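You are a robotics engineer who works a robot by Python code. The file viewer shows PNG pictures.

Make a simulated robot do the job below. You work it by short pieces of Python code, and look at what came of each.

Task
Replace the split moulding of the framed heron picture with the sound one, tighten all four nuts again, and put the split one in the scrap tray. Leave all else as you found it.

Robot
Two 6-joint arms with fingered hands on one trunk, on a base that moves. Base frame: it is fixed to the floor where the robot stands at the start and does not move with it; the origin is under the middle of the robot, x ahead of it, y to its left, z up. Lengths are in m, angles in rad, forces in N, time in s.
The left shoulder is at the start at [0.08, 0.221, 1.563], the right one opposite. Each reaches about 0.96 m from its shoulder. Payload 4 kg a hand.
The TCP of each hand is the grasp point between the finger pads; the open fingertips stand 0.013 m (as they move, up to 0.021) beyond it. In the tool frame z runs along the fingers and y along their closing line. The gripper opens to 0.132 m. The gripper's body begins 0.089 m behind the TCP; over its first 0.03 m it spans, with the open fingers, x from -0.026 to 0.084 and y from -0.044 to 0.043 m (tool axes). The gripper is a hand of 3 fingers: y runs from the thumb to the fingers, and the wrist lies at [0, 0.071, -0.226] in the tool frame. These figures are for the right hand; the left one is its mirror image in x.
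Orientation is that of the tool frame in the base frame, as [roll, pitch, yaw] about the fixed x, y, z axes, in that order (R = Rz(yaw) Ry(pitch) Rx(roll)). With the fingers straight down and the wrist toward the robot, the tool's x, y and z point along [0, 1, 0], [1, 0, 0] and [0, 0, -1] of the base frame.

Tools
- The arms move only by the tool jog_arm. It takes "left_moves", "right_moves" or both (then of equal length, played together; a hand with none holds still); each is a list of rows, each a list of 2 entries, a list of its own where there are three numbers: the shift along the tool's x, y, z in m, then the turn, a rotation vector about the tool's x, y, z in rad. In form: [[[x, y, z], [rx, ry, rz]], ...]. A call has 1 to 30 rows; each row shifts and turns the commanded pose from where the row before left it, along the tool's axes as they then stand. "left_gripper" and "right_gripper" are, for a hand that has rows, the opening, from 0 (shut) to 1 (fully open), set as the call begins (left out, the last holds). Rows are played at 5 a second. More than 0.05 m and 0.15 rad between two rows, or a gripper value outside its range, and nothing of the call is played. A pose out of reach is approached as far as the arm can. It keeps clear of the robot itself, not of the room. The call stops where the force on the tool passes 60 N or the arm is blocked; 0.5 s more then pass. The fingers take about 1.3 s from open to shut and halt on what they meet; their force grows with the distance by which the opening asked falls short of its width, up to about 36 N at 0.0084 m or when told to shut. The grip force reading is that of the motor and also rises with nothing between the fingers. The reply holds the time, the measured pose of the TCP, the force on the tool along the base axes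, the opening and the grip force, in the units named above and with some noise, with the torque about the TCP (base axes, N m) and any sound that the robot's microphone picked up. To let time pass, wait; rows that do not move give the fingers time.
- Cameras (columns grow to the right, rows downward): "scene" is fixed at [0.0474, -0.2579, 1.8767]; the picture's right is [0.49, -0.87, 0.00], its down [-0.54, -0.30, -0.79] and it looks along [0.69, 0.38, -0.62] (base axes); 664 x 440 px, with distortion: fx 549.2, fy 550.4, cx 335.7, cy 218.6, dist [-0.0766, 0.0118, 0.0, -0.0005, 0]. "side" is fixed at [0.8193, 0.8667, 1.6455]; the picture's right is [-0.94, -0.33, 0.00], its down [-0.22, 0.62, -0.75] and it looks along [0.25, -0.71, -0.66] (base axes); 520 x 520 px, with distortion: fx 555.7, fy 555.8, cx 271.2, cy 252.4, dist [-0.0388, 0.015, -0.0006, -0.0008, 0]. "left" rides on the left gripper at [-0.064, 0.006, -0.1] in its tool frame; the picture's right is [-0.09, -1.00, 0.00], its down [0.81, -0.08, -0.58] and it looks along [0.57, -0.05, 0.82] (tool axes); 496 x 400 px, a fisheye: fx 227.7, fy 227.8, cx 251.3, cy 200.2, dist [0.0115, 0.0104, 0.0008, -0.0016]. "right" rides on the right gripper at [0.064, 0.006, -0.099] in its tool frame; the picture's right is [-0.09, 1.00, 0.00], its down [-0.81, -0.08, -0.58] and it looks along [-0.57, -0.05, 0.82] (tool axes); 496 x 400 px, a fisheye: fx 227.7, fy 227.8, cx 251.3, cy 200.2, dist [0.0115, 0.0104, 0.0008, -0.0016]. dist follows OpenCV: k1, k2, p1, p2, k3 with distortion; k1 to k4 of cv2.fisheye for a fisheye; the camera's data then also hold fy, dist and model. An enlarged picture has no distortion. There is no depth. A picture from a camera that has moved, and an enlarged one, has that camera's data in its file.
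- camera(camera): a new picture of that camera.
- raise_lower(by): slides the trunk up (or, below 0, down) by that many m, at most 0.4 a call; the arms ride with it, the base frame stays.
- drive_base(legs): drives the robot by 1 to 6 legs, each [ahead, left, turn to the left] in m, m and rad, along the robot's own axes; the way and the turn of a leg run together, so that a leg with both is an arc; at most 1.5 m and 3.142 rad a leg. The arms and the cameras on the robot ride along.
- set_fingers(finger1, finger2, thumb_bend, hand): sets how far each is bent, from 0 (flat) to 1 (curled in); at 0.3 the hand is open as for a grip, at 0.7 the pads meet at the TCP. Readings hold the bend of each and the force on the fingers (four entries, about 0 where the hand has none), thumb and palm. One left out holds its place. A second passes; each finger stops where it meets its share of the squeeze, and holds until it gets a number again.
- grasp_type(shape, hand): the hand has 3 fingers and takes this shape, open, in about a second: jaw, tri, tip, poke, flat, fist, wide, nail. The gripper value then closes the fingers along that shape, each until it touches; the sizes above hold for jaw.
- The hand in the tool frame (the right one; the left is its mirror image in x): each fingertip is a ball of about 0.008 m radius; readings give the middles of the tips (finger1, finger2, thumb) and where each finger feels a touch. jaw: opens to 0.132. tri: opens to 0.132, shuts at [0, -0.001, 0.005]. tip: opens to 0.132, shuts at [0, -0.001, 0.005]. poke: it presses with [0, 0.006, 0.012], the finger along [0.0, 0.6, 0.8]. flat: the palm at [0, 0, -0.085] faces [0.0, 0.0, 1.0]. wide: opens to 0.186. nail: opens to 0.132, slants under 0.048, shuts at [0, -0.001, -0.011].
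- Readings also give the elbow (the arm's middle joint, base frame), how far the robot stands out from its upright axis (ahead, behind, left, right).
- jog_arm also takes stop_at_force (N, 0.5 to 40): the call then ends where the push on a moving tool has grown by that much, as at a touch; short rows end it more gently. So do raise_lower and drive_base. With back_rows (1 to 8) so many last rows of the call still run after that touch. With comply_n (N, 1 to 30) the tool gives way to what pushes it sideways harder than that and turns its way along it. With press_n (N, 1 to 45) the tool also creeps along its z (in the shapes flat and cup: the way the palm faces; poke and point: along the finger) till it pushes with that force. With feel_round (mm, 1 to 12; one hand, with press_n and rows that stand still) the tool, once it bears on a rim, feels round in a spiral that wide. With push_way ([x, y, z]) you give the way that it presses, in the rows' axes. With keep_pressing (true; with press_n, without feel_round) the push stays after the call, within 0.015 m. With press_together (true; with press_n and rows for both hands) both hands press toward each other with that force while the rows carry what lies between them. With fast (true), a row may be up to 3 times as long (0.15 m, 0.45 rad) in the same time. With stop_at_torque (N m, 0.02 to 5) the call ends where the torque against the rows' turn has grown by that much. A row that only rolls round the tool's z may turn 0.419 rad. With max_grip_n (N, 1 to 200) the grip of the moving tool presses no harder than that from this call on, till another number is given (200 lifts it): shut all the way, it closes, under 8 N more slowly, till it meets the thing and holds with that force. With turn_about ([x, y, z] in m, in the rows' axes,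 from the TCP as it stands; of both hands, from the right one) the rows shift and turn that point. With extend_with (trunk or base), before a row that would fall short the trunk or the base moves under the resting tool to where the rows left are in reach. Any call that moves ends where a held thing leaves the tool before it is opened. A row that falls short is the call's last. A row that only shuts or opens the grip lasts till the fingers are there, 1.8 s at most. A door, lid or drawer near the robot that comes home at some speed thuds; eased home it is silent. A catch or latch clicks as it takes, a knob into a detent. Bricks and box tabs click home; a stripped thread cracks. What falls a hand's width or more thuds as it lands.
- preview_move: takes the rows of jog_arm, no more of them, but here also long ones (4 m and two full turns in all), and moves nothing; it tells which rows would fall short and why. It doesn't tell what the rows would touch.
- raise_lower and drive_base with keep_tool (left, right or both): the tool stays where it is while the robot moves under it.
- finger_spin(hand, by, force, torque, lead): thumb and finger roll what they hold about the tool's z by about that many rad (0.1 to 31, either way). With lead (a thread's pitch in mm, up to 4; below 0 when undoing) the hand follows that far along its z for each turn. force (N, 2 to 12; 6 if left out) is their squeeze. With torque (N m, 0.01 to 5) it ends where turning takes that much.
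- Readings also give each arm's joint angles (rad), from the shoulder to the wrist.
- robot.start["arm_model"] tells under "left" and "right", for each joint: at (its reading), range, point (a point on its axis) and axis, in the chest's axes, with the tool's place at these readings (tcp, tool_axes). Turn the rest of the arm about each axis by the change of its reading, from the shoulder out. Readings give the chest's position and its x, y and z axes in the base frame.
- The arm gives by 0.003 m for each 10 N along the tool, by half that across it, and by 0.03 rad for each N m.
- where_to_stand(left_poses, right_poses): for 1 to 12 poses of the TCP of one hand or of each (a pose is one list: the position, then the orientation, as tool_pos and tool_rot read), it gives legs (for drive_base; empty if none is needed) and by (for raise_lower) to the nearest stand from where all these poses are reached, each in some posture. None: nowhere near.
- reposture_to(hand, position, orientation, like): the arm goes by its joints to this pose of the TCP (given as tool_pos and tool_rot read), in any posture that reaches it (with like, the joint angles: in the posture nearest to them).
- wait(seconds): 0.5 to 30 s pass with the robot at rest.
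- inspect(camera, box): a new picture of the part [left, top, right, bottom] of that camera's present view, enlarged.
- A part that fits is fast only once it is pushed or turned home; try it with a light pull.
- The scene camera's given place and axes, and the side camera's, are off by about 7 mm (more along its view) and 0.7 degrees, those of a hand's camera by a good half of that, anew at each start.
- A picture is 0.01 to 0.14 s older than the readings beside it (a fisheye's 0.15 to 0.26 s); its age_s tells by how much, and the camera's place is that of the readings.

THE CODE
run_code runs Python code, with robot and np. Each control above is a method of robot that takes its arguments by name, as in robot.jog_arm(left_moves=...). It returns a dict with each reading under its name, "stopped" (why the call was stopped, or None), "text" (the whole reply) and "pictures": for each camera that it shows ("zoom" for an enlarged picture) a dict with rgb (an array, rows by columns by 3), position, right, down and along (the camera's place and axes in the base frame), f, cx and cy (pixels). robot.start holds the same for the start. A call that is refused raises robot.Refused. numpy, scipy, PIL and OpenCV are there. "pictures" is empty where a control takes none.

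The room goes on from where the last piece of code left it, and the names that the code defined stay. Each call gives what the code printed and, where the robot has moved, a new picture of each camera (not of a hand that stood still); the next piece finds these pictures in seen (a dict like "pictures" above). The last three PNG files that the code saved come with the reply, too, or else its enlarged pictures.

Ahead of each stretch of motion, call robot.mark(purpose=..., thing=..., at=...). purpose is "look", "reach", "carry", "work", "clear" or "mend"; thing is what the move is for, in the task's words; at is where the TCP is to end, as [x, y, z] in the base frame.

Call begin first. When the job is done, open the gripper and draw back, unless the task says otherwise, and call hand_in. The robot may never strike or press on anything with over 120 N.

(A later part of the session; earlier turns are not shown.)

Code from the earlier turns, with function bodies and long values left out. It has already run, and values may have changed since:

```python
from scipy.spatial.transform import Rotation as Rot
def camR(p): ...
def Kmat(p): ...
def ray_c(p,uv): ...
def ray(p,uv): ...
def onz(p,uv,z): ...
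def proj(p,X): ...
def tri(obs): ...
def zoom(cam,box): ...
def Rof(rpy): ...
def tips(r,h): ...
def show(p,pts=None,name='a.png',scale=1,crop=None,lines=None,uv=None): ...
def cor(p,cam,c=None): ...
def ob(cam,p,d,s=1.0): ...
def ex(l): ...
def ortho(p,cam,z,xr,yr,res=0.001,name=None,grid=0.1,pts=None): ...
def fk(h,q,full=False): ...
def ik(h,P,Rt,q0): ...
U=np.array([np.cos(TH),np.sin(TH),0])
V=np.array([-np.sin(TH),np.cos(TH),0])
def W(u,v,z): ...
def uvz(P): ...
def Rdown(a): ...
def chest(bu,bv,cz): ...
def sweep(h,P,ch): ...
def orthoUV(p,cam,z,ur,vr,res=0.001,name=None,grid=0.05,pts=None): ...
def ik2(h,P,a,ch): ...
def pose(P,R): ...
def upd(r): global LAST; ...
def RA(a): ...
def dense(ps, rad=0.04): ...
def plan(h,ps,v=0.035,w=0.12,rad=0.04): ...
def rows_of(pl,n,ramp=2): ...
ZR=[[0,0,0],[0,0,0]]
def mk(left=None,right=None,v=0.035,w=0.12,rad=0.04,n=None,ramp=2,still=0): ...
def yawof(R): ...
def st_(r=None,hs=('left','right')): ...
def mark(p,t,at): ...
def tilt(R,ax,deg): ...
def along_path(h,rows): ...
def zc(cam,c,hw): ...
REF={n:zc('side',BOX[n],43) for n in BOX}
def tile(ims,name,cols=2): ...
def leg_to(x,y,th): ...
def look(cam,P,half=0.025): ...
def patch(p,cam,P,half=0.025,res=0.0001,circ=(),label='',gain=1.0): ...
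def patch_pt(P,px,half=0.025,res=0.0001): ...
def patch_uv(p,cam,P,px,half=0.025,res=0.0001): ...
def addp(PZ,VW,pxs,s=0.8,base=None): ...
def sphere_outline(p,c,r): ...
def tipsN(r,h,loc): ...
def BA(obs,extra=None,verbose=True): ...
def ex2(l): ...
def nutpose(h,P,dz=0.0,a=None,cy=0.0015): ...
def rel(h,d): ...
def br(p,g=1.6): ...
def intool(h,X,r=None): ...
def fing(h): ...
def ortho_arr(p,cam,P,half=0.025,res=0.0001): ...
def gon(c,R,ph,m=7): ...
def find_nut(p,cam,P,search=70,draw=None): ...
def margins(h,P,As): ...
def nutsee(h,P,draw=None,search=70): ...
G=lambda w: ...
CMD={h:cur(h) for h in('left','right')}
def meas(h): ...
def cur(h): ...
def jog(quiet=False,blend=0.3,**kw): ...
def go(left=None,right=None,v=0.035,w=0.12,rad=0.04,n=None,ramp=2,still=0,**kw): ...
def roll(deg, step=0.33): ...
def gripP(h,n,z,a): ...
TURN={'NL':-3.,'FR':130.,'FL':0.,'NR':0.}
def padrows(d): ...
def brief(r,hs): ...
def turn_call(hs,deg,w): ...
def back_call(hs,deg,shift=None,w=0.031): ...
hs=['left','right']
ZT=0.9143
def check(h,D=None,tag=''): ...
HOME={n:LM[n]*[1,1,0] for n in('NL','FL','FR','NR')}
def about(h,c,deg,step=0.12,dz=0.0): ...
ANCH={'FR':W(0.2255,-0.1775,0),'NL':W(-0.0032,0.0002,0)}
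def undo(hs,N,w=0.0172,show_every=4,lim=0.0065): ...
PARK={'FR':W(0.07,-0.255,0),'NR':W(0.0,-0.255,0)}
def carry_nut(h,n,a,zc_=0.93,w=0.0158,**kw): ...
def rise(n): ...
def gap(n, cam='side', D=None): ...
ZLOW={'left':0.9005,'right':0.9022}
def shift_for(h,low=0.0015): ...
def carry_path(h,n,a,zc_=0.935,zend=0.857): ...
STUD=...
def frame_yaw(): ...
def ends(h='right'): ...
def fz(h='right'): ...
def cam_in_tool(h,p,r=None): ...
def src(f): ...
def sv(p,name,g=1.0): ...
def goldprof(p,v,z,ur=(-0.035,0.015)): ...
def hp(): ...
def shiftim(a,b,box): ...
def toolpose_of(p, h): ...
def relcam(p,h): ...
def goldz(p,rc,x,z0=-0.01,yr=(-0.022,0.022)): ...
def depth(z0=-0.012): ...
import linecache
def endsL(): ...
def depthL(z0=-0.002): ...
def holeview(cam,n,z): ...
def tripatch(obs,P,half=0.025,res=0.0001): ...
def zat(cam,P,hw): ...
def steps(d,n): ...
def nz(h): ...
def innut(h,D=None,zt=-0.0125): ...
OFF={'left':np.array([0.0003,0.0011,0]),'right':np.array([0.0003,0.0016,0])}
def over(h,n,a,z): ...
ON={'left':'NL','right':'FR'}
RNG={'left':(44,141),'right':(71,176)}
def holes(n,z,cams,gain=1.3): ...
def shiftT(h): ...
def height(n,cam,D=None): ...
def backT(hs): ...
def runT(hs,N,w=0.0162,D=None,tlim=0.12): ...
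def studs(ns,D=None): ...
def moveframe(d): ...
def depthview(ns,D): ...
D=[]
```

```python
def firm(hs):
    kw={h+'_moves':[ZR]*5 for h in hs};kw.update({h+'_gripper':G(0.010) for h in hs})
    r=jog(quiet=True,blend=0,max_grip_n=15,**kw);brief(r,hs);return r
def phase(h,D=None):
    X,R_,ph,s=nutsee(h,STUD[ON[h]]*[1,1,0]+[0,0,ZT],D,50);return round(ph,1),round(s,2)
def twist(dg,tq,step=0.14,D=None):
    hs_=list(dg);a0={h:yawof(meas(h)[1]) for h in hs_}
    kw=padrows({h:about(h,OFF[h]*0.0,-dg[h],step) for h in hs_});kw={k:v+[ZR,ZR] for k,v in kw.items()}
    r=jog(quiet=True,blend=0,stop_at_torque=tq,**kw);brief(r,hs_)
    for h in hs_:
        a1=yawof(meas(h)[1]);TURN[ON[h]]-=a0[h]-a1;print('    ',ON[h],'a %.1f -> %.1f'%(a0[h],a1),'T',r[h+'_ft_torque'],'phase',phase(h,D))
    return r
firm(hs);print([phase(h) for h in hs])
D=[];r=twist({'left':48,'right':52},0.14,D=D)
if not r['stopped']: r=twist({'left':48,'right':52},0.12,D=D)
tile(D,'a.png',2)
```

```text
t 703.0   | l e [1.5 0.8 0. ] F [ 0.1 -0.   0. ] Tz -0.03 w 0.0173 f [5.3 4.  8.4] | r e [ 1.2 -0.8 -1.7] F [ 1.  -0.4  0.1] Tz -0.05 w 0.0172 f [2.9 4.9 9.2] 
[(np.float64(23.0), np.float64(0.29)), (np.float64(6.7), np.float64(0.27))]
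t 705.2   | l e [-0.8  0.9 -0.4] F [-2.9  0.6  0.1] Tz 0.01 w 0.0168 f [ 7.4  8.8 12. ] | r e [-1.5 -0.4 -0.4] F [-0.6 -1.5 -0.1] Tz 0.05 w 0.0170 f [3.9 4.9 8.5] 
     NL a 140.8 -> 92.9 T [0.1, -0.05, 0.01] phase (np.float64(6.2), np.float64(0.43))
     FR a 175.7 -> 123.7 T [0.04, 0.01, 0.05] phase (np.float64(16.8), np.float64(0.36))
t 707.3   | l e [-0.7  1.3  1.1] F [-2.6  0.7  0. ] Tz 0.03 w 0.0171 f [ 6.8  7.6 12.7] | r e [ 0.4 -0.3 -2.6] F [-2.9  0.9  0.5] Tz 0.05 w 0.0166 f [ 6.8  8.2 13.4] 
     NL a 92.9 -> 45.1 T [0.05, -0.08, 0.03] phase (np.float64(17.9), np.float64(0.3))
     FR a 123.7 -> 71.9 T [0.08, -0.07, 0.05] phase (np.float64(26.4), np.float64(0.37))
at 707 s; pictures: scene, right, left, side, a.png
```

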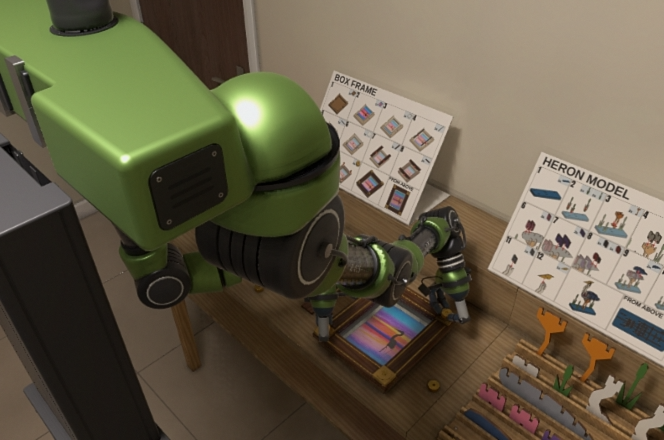

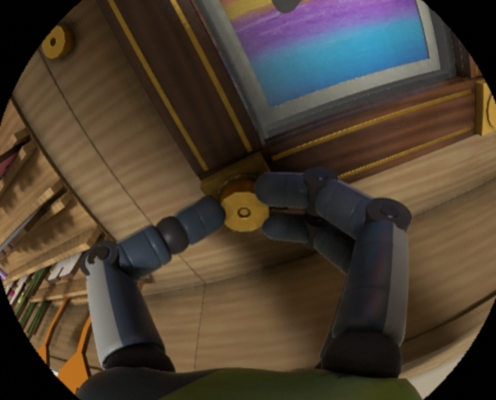

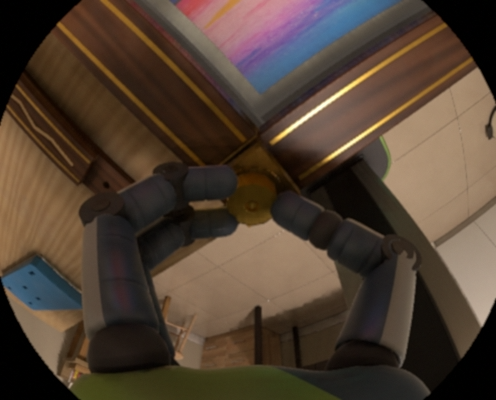

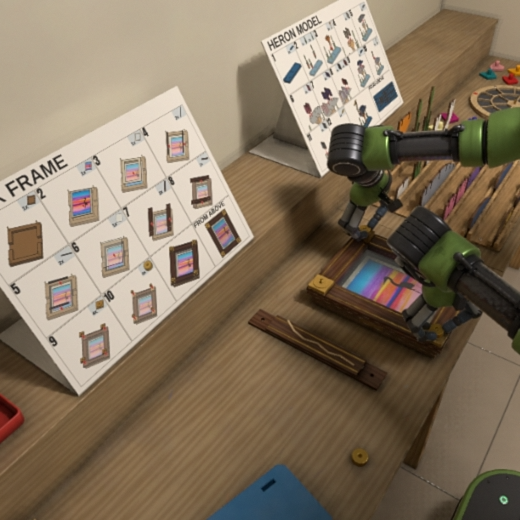

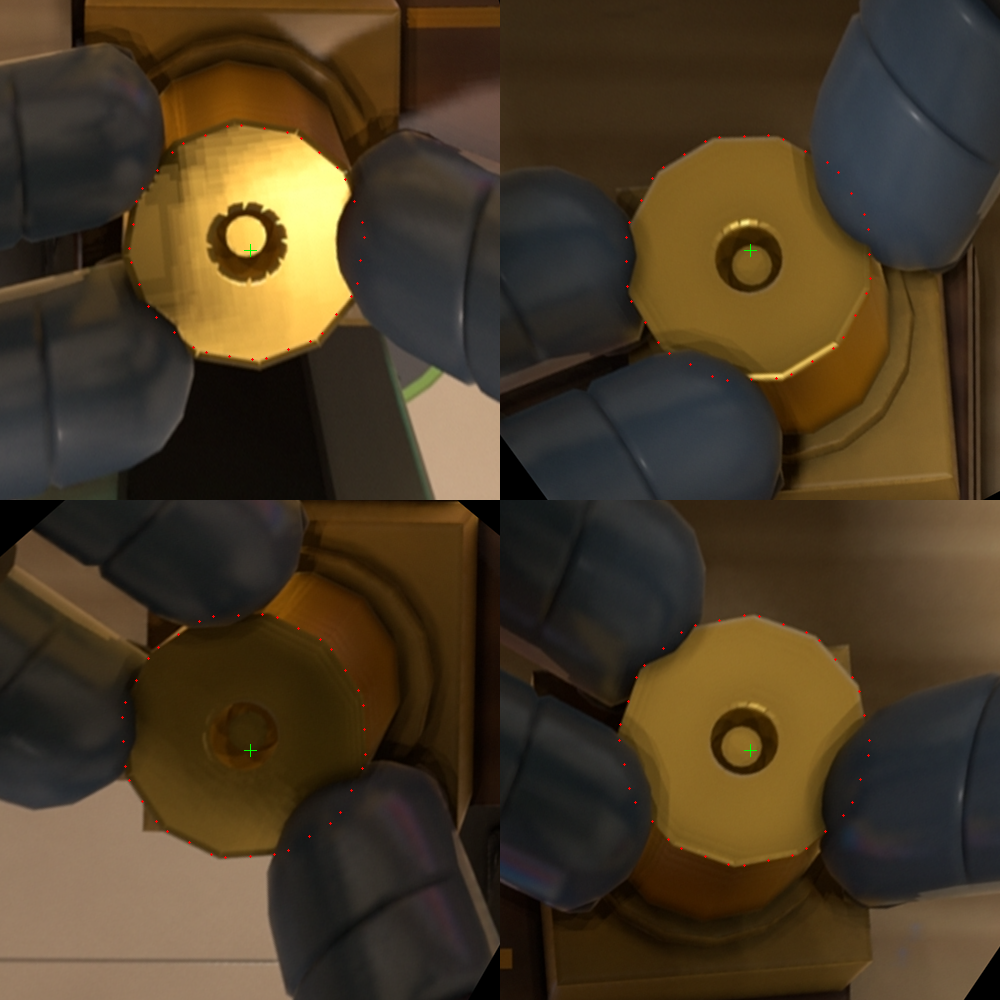

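```python
def backL(hs,a=None,lift=0.002,w=0.031):
    d={}
    for h in hs:
        P,R=CMD[h];deg=(a[h] if a else RNG[h][1])-yawof(R);R2=R@Rot.from_rotvec([0,0,-np.radians(deg)]).as_matrix()
        T=ANCH[ON[h]]+[0,0,ZLOW[h]+max(0,rise(ON[h])-0.0005)]
        d[h]=[ZR,[[0,0,-lift],[0,0,0]]]+roll(deg,0.38)+[[list(map(float,R2.T@(T-P-[0,0,lift]))),[0,0,0]]]
    kw=padrows(d);kw={k:v+[ZR] for k,v in kw.items()};kw.update({h+'_gripper':G(w) for h in hs})
    return jog(quiet=True,blend=0,**kw)
backL(hs);D=[];depthview([('NL','side'),('FR','side'),('FR','scene')],D);tile(D,'b.png',3)
firm(hs);print([phase(h) for h in hs])
D=[];r=twist({'left':48,'right':52},0.14,D=D)
if not r['stopped'] and max(r[h+'_ft_torque'][2] for h in hs)<0.12: r=twist({'left':48,'right':52},0.12,D=D)
tile(D,'a.png',2)
```

```text
t 712.5   | l e [2.1 1.6 0.1] F [ 0.4 -0.2  0.3] Tz -0.04 w 0.0176 f [5.6 3.3 9.7] | r e [ 1.6  0.1 -1.6] F [ 3.1 -1.4  0.2] Tz -0.05 w 0.0174 f [ 4.2  5.4 14.4] 
[(np.float64(18.4), np.float64(0.3)), (np.float64(25.8), np.float64(0.27))]
t 715.2   | l e [-0.  1.  1.] F [-2.7  1.9  0.1] Tz 0.08 w 0.0166 f [ 7.3  9.6 10.9] | r e [-0.6 -2.1 -0.7] F [-1.8 -3.4 -0.2] Tz 0.12 w 0.0169 f [ 5.6  6.8 12.2] 
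     NL a 141.0 -> 92.8 T [0.12, 0.01, 0.08] phase (np.float64(5.3), np.float64(0.45))
     FR a 175.6 -> 124.1 T [0.12, 0.0, 0.12] phase (np.float64(15.8), np.float64(0.35))
at 715 s; pictures: scene, right, left, side, b.png, a.png
```

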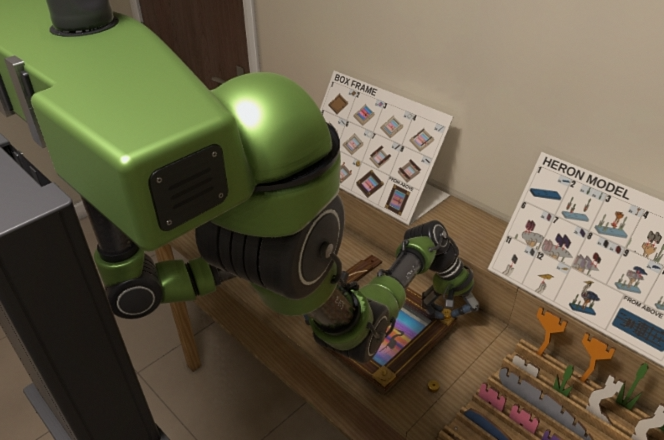

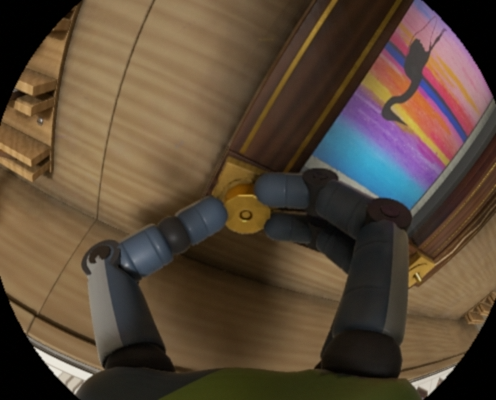

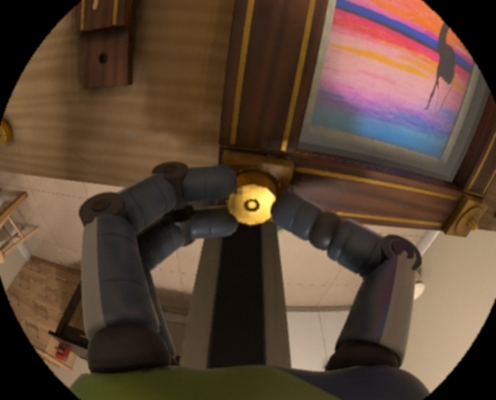

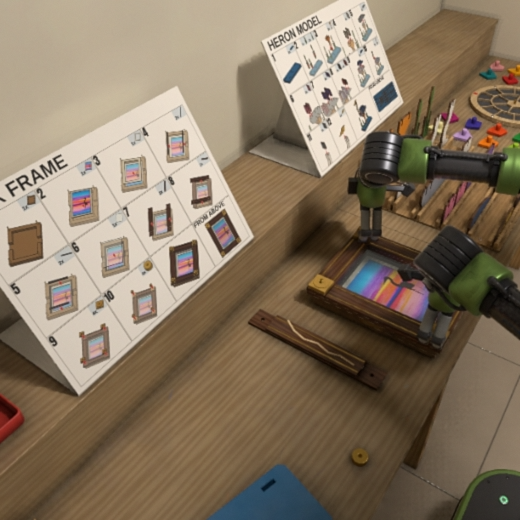

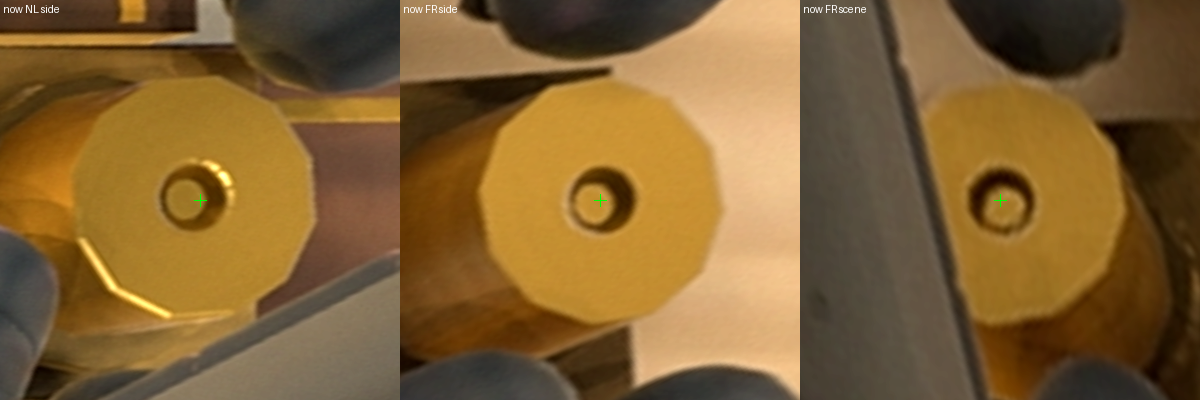

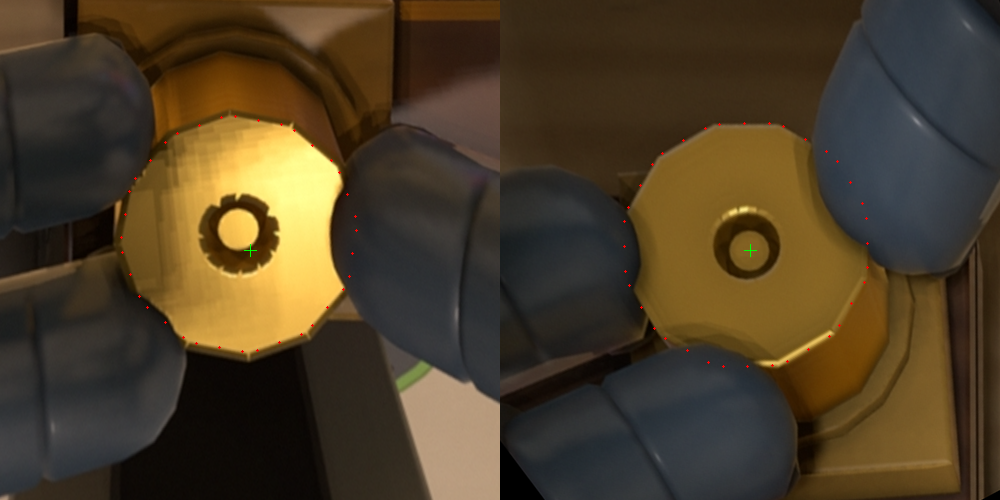

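```python
D=[]
for k in range(2):
    r=twist({'left':18,'right':16},0.15,step=0.09,D=D)
    if r['stopped'] or max(r[h+'_ft_torque'][2] for h in hs)>0.24: break
tile(D,'a.png',2)
```

```text
t 716.6   | l e [0.4 0.8 0.6] F [-2.6  1.3 -0.4] Tz 0.13 w 0.0165 f [ 7.2  9.9 11.8] | r e [-0.9 -0.8 -0.4] F [-4.1 -1.2 -0. ] Tz 0.15 w 0.0164 f [ 5.9  7.9 11.9] 
     NL a 92.8 -> 75.0 T [0.1, -0.06, 0.13] phase (np.float64(18.2), np.float64(0.36))
     FR a 124.1 -> 108.1 T [0.08, 0.0, 0.15] phase (np.float64(2.4), np.float64(0.34))
t 718.0   | l e [-1.1  2.1  0.7] F [-2.5  1.5  0. ] Tz 0.14 w 0.0165 f [ 7.5  9.7 12.4] | r e [-0.2 -1.1 -1.6] F [-3.6 -1.   1.6] Tz 0.14 w 0.0164 f [ 6.7  8.  12.6] 
     NL a 75.0 -> 57.2 T [0.11, -0.06, 0.14] phase (np.float64(1.2), np.float64(0.29))
     FR a 108.1 -> 92.4 T [0.1, -0.04, 0.14] phase (np.float64(19.8), np.float64(0.33))
at 718 s; pictures: scene, right, left, side, a.png
```

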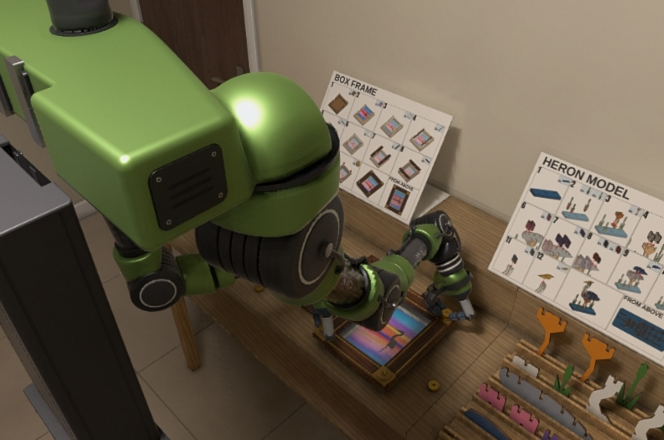

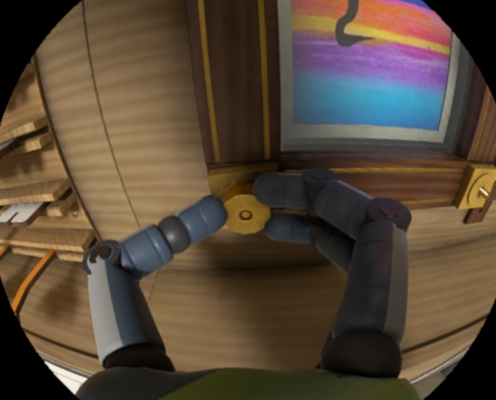

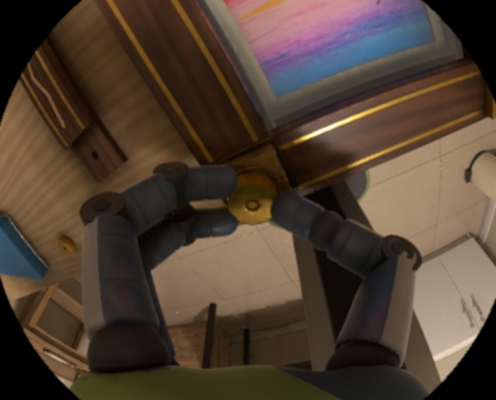

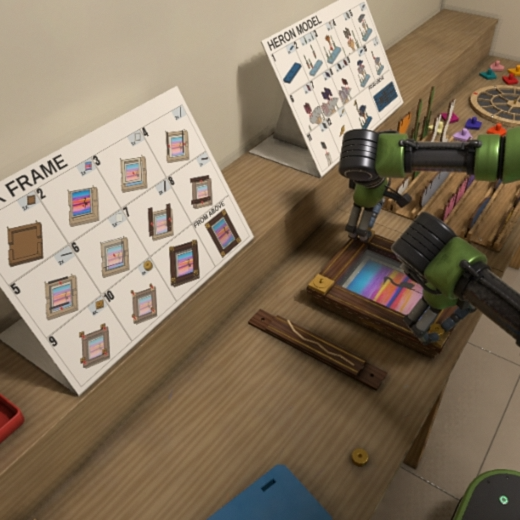

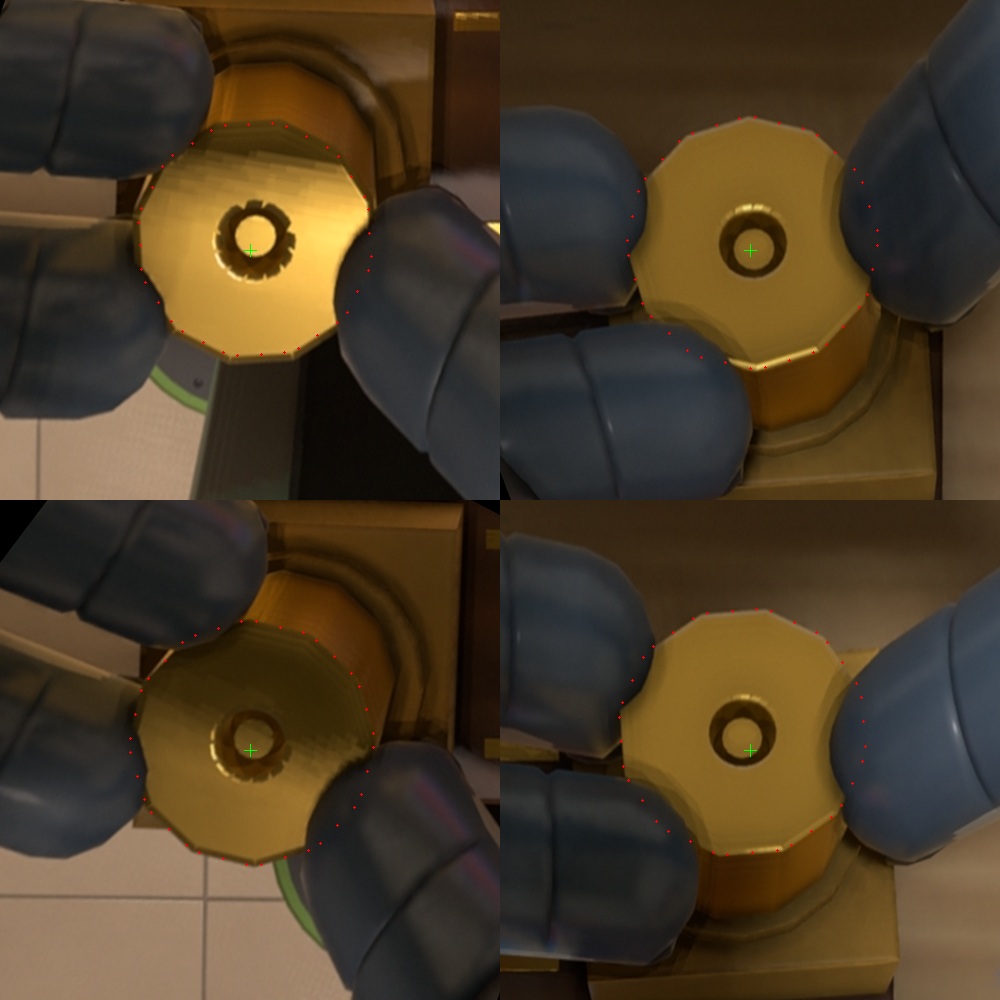

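```python
D=[]
r=twist({'left':13,'right':19},0.12,step=0.09,D=D)
r=upd(robot.wait(seconds=0.5));print([r[h+'_ft_torque'] for h in hs])
def studdepth(h,D=None):
    # offset of the stud's flat in the nut's hole, seen by the hand camera
    P=STUD[ON[h]]*[1,1,0]+[0,0,ZT];p=look(h,P,0.012);D.append(patch(p,h,P,half=0.008,res=0.00004,gain=1.5,label=ON[h]));return p
E_=[];[studdepth(h,E_) for h in hs];depthview([('NL','side'),('FR','side')],E_)
tile(D,'a.png',2);tile(E_,'b.png',4)
```

```text
t 719.2   | l e [-0.6  2.3  0.8] F [-3.3  1.3 -0.1] Tz 0.14 w 0.0162 f [ 7.5 10.4 13.1] | r e [-0.7 -1.1 -0.8] F [-3.4  0.1  0.9] Tz 0.22 w 0.0164 f [ 5.8  9.3 13.2] 
     NL a 57.2 -> 44.4 T [0.11, -0.04, 0.14] phase (np.float64(20.3), np.float64(0.29))
     FR a 92.4 -> 73.1 T [0.09, -0.04, 0.22] phase (np.float64(2.3), np.float64(0.36))
[[0.1, -0.09, 0.17], [0.12, -0.05, 0.23]]
at 720 s; pictures: scene, right, left, side, a.png, b.png
```

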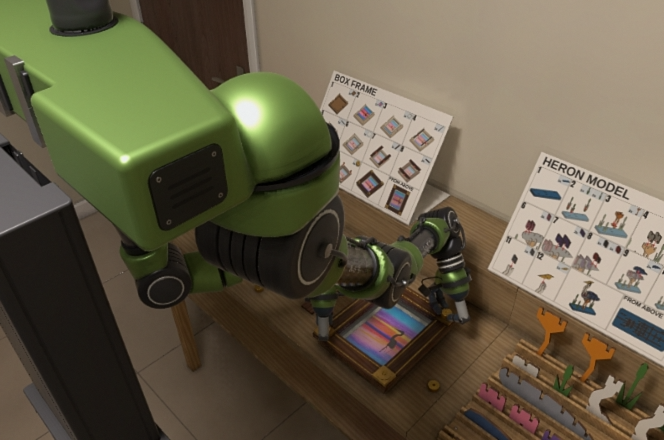

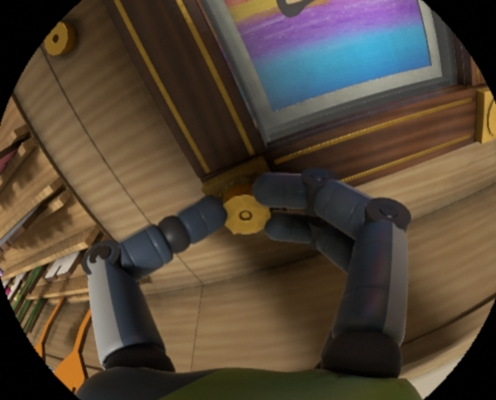

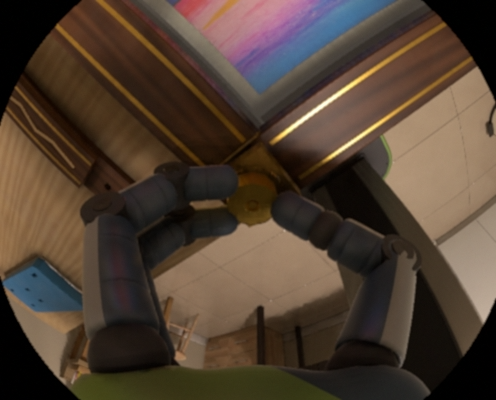

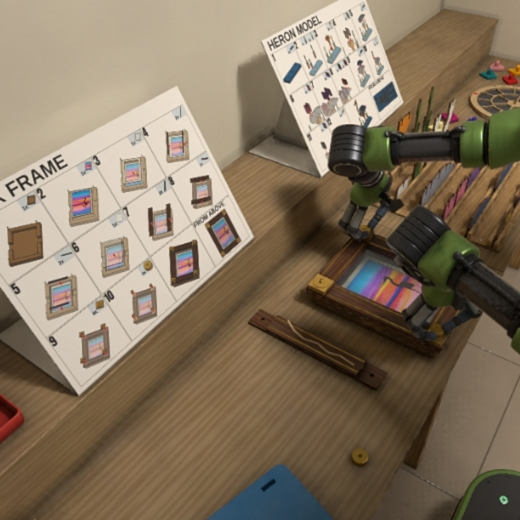

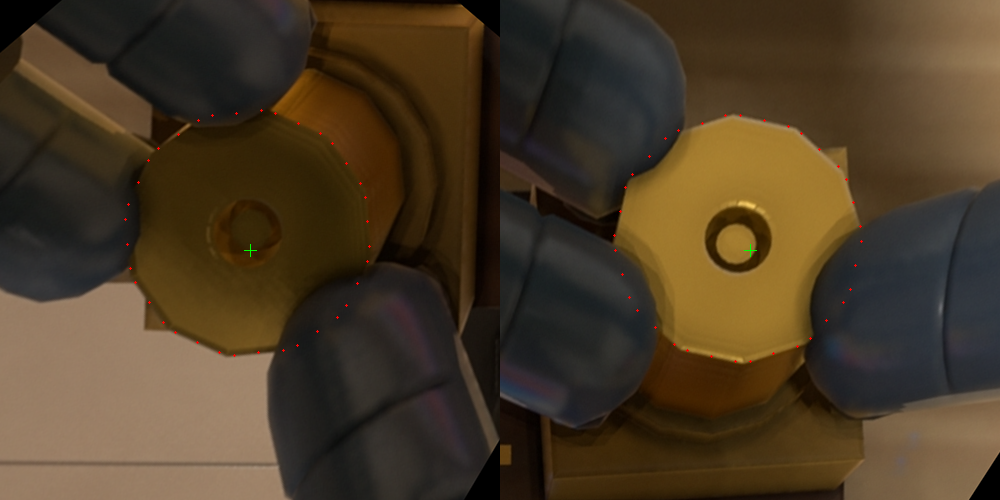

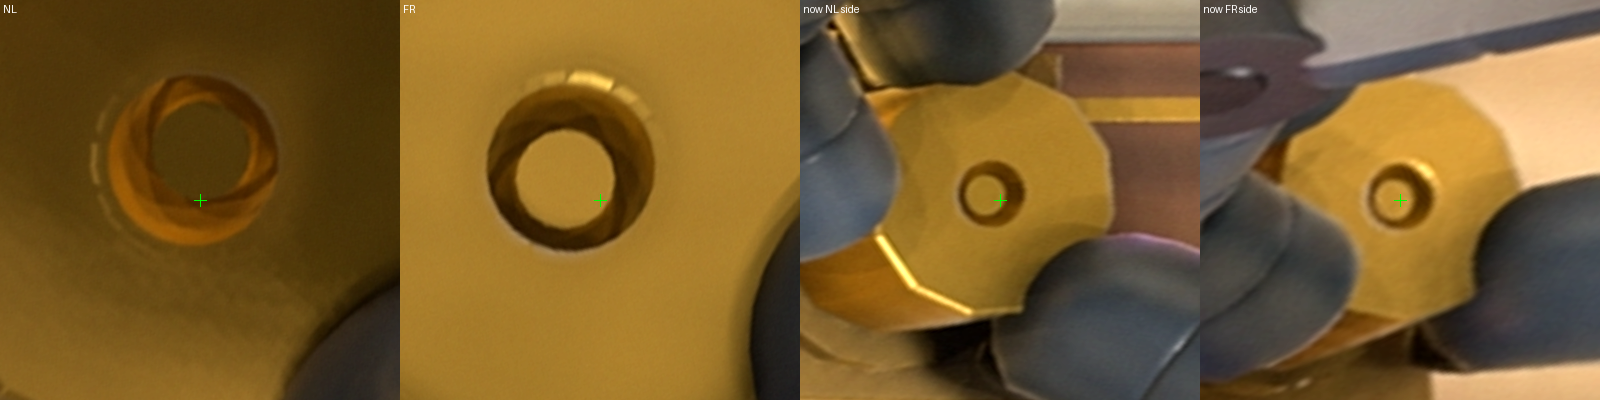

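```python
TURN['NL']=0.;TURN['FR']=0.
backL(hs,{'left':112,'right':135})
print([phase(h) for h in hs])
firm(hs);D=[]
r=twist({'left':24,'right':16},0.3,step=0.09,D=D)
tile(D,'a.png',2)
```

```text
[(np.float64(22.1), np.float64(0.39)), (np.float64(3.8), np.float64(0.49))]
t 724.7   | l e [ 1.7  0.5 -0.3] F [-0.  -1.3  0.1] Tz -0.02 w 0.0170 f [ 5.8  3.4 10.6] | r e [-0.  -1.4 -0.2] F [-0.  -0.9  0.2] Tz -0.01 w 0.0181 f [ 5.1  6.7 12.4] 
t 727.1   | l e [ 2.6  1.3 -0.3] F [-3.6  2.7  0.2] Tz 0.20 w 0.0160 f [ 9.3  7.1 11.7] | r e [-0.  -1.4 -0.5] F [-2.2 -2.1  0.2] Tz 0.17 w 0.0170 f [ 7.1  7.  12.3] 
     NL a 111.9 -> 88.4 T [0.08, -0.03, 0.2] phase (np.float64(15.6), np.float64(0.41))
     FR a 134.6 -> 118.8 T [0.04, 0.02, 0.17] phase (np.float64(2.8), np.float64(0.34))
at 727 s; pictures: scene, right, left, side, a.png
```

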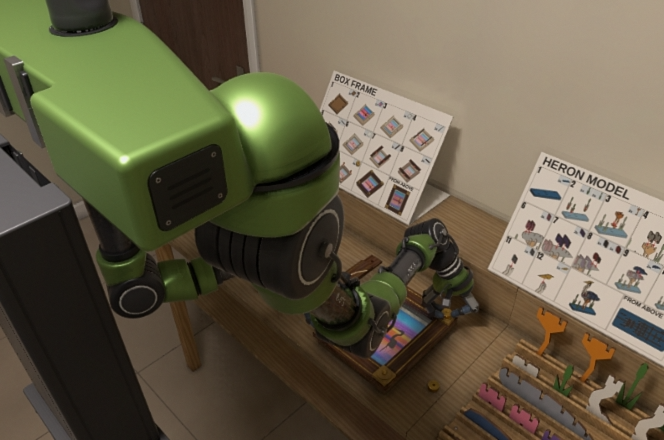

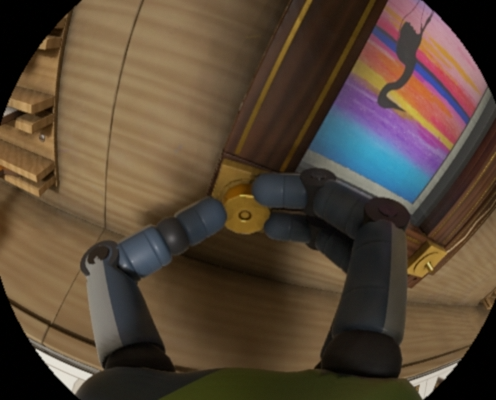

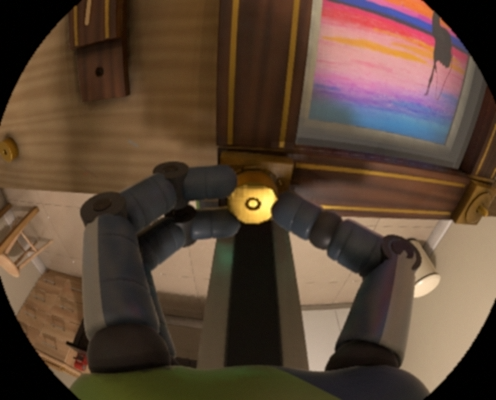

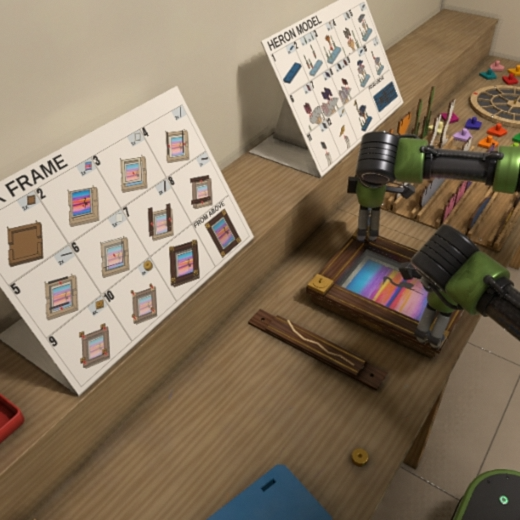

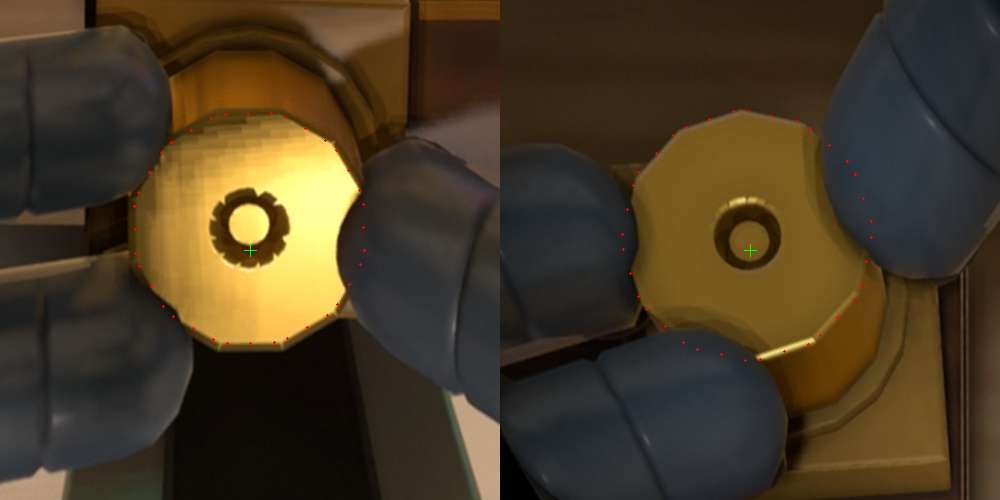

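```python
D=[]
r=twist({'left':20,'right':18},0.13,step=0.09,D=D);print(r['text'].split('\n')[-1])
tile(D,'a.png',2)
```

```text
t 728.8   | l e [1.5 2.3 0.2] F [-1.7  2.2  0.1] Tz 0.09 w 0.0143 f [ 8.   6.6 10. ] | r e [ 0.7  0.4 -0.4] F [-2.6  0.8  2. ] Tz 0.08 w 0.0141 f [ 6.9  7.  10.7] 
     NL a 88.4 -> 68.0 T [0.02, -0.03, 0.09] phase (np.float64(0.7), np.float64(0.28))
     FR a 118.8 -> 100.7 T [0.01, -0.01, 0.08] phase (np.float64(24.1), np.float64(0.29))
chest axes: [[0.9668, -0.2553, -0.0016], [0.2553, 0.9668, -0.0005], [0.0016, 0.0001, 1.0]]
at 729 s; pictures: scene, right, left, side, a.png
```

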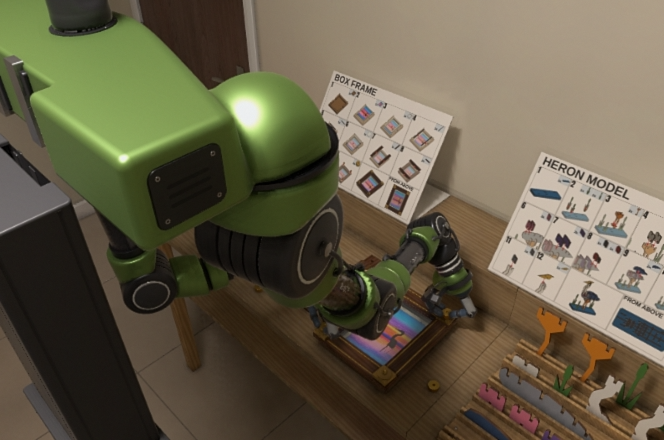

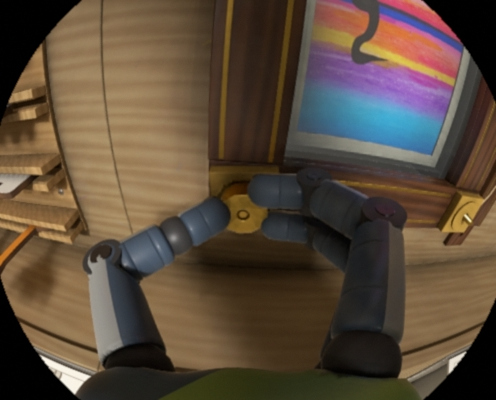

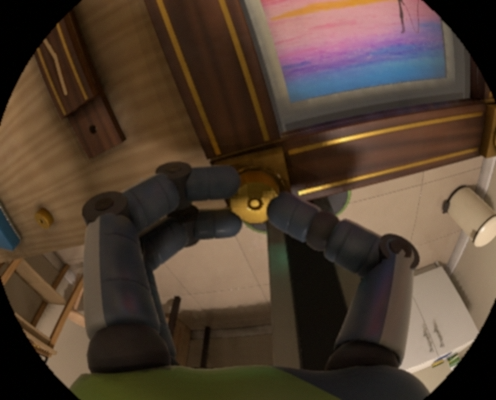

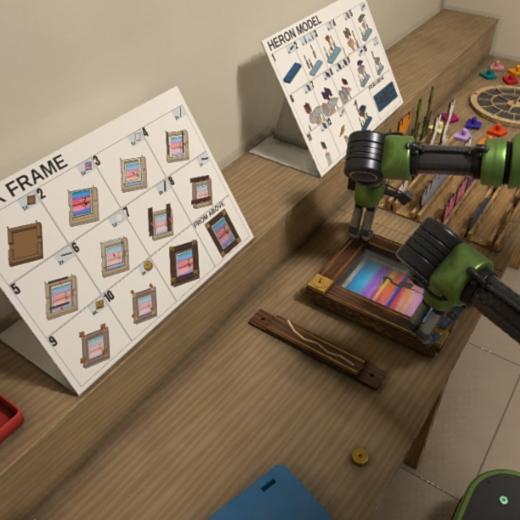

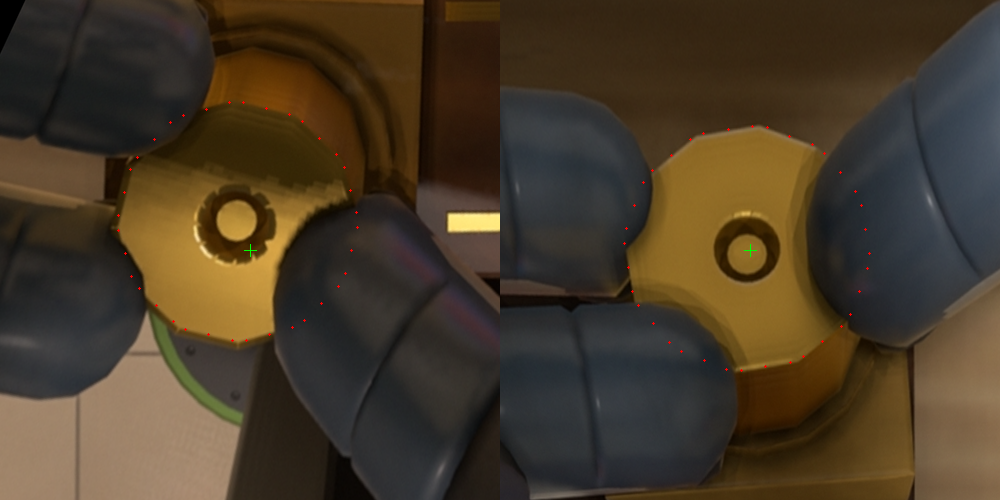

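```python
D=[]
for n,cam in(('FL','side'),('NR','scene')):
    P=PARK[n]*[1,1,0]+[0,0,0.862];p=look(cam,P);X,R_,ph,s=find_nut(p,cam,P,60,D);print('parked',n,cam,uvz(X),round(R_*1e3,2),round(ph,1),round(s,2))
mark('clear','nuts',cur('left')[0]+[0,0,0.03])
r=jog(blend=0,quiet=True,left_moves=[ZR,ZR],right_moves=[ZR,ZR],left_gripper=G(0.035),right_gripper=G(0.035))
pl=W(0.0025,0.2585,0);pr=W(0.0703,-0.2558,0)
mark('reach','nuts',pl+[0,0,0.85])
Pl,Rl=cur('left');Pr,Rr=cur('right')
r=go(left=[(Pl*[1,1,0]+[0,0,0.94],RA(70)),(pl+[0,0,0.915],RA(100)),(pl+[0,0,0.872],RA(100))],right=[(Pr*[1,1,0]+[0,0,0.945],RA(102)),(pr+[0,0,0.935],RA(163)),(pr+[0,0,0.872],RA(165))],v=0.028,rad=[0.02,0.025],ramp=2,still=2,blend=0)
for h,P in(('left',pl),('right',pr)):
    X,R_,ph,s=nutsee(h,P+[0,0,0.8615],D,70);print(h,uvz(X),round(R_*1e3,2),round(ph,1),round(s,2),'tool',np.round(intool(h,X)*1e3,1))
tile(D,'a.png',4)
D=[];depthview([('NL','side'),('FR','side'),('FR','scene')],D);D=[d.resize((500,500)) for d in D];studs([('side','FL'),('scene','FL'),('side','NR')],D);tile(D,'b.png',3)
```

```text
parked FL side [0.0026 0.2582 0.862 ] 12.38 18.6 0.36
parked NR scene [ 0.0706 -0.2557  0.862 ] 12.61 19.4 0.37
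   track err mm [ 2.5 -0.2 -0.1] rot [0.007 0.    0.   ]
   track err mm [ 1.  -0.4 -0.6] rot [-0.007  0.001  0.009]
t 734.8 stopped None
  left uvz [0.005  0.2583 0.8719] a 99.99 tilt [ 0.0011 -0.0065] F [-0.5, -0.1, -0.7] T [0.01, -0.03, 0.0] w 0.034 g 0.1
  right uvz [ 0.0713 -0.2562  0.8714] a 164.46 tilt [-0.0066  0.0008] F [-0.4, 0.1, -0.3] T [0.03, 0.03, 0.02] w 0.035 g 0.2
left [0.0029 0.2601 0.8615] 11.87 18.5 0.63 tool [ 1.7  2.3 10.4]
right [ 0.0699 -0.2573  0.8615] 12.64 19.6 0.48 tool [1.4 0.9 9.9]
at 735 s; pictures: scene, right, left, side, a.png, b.png
```

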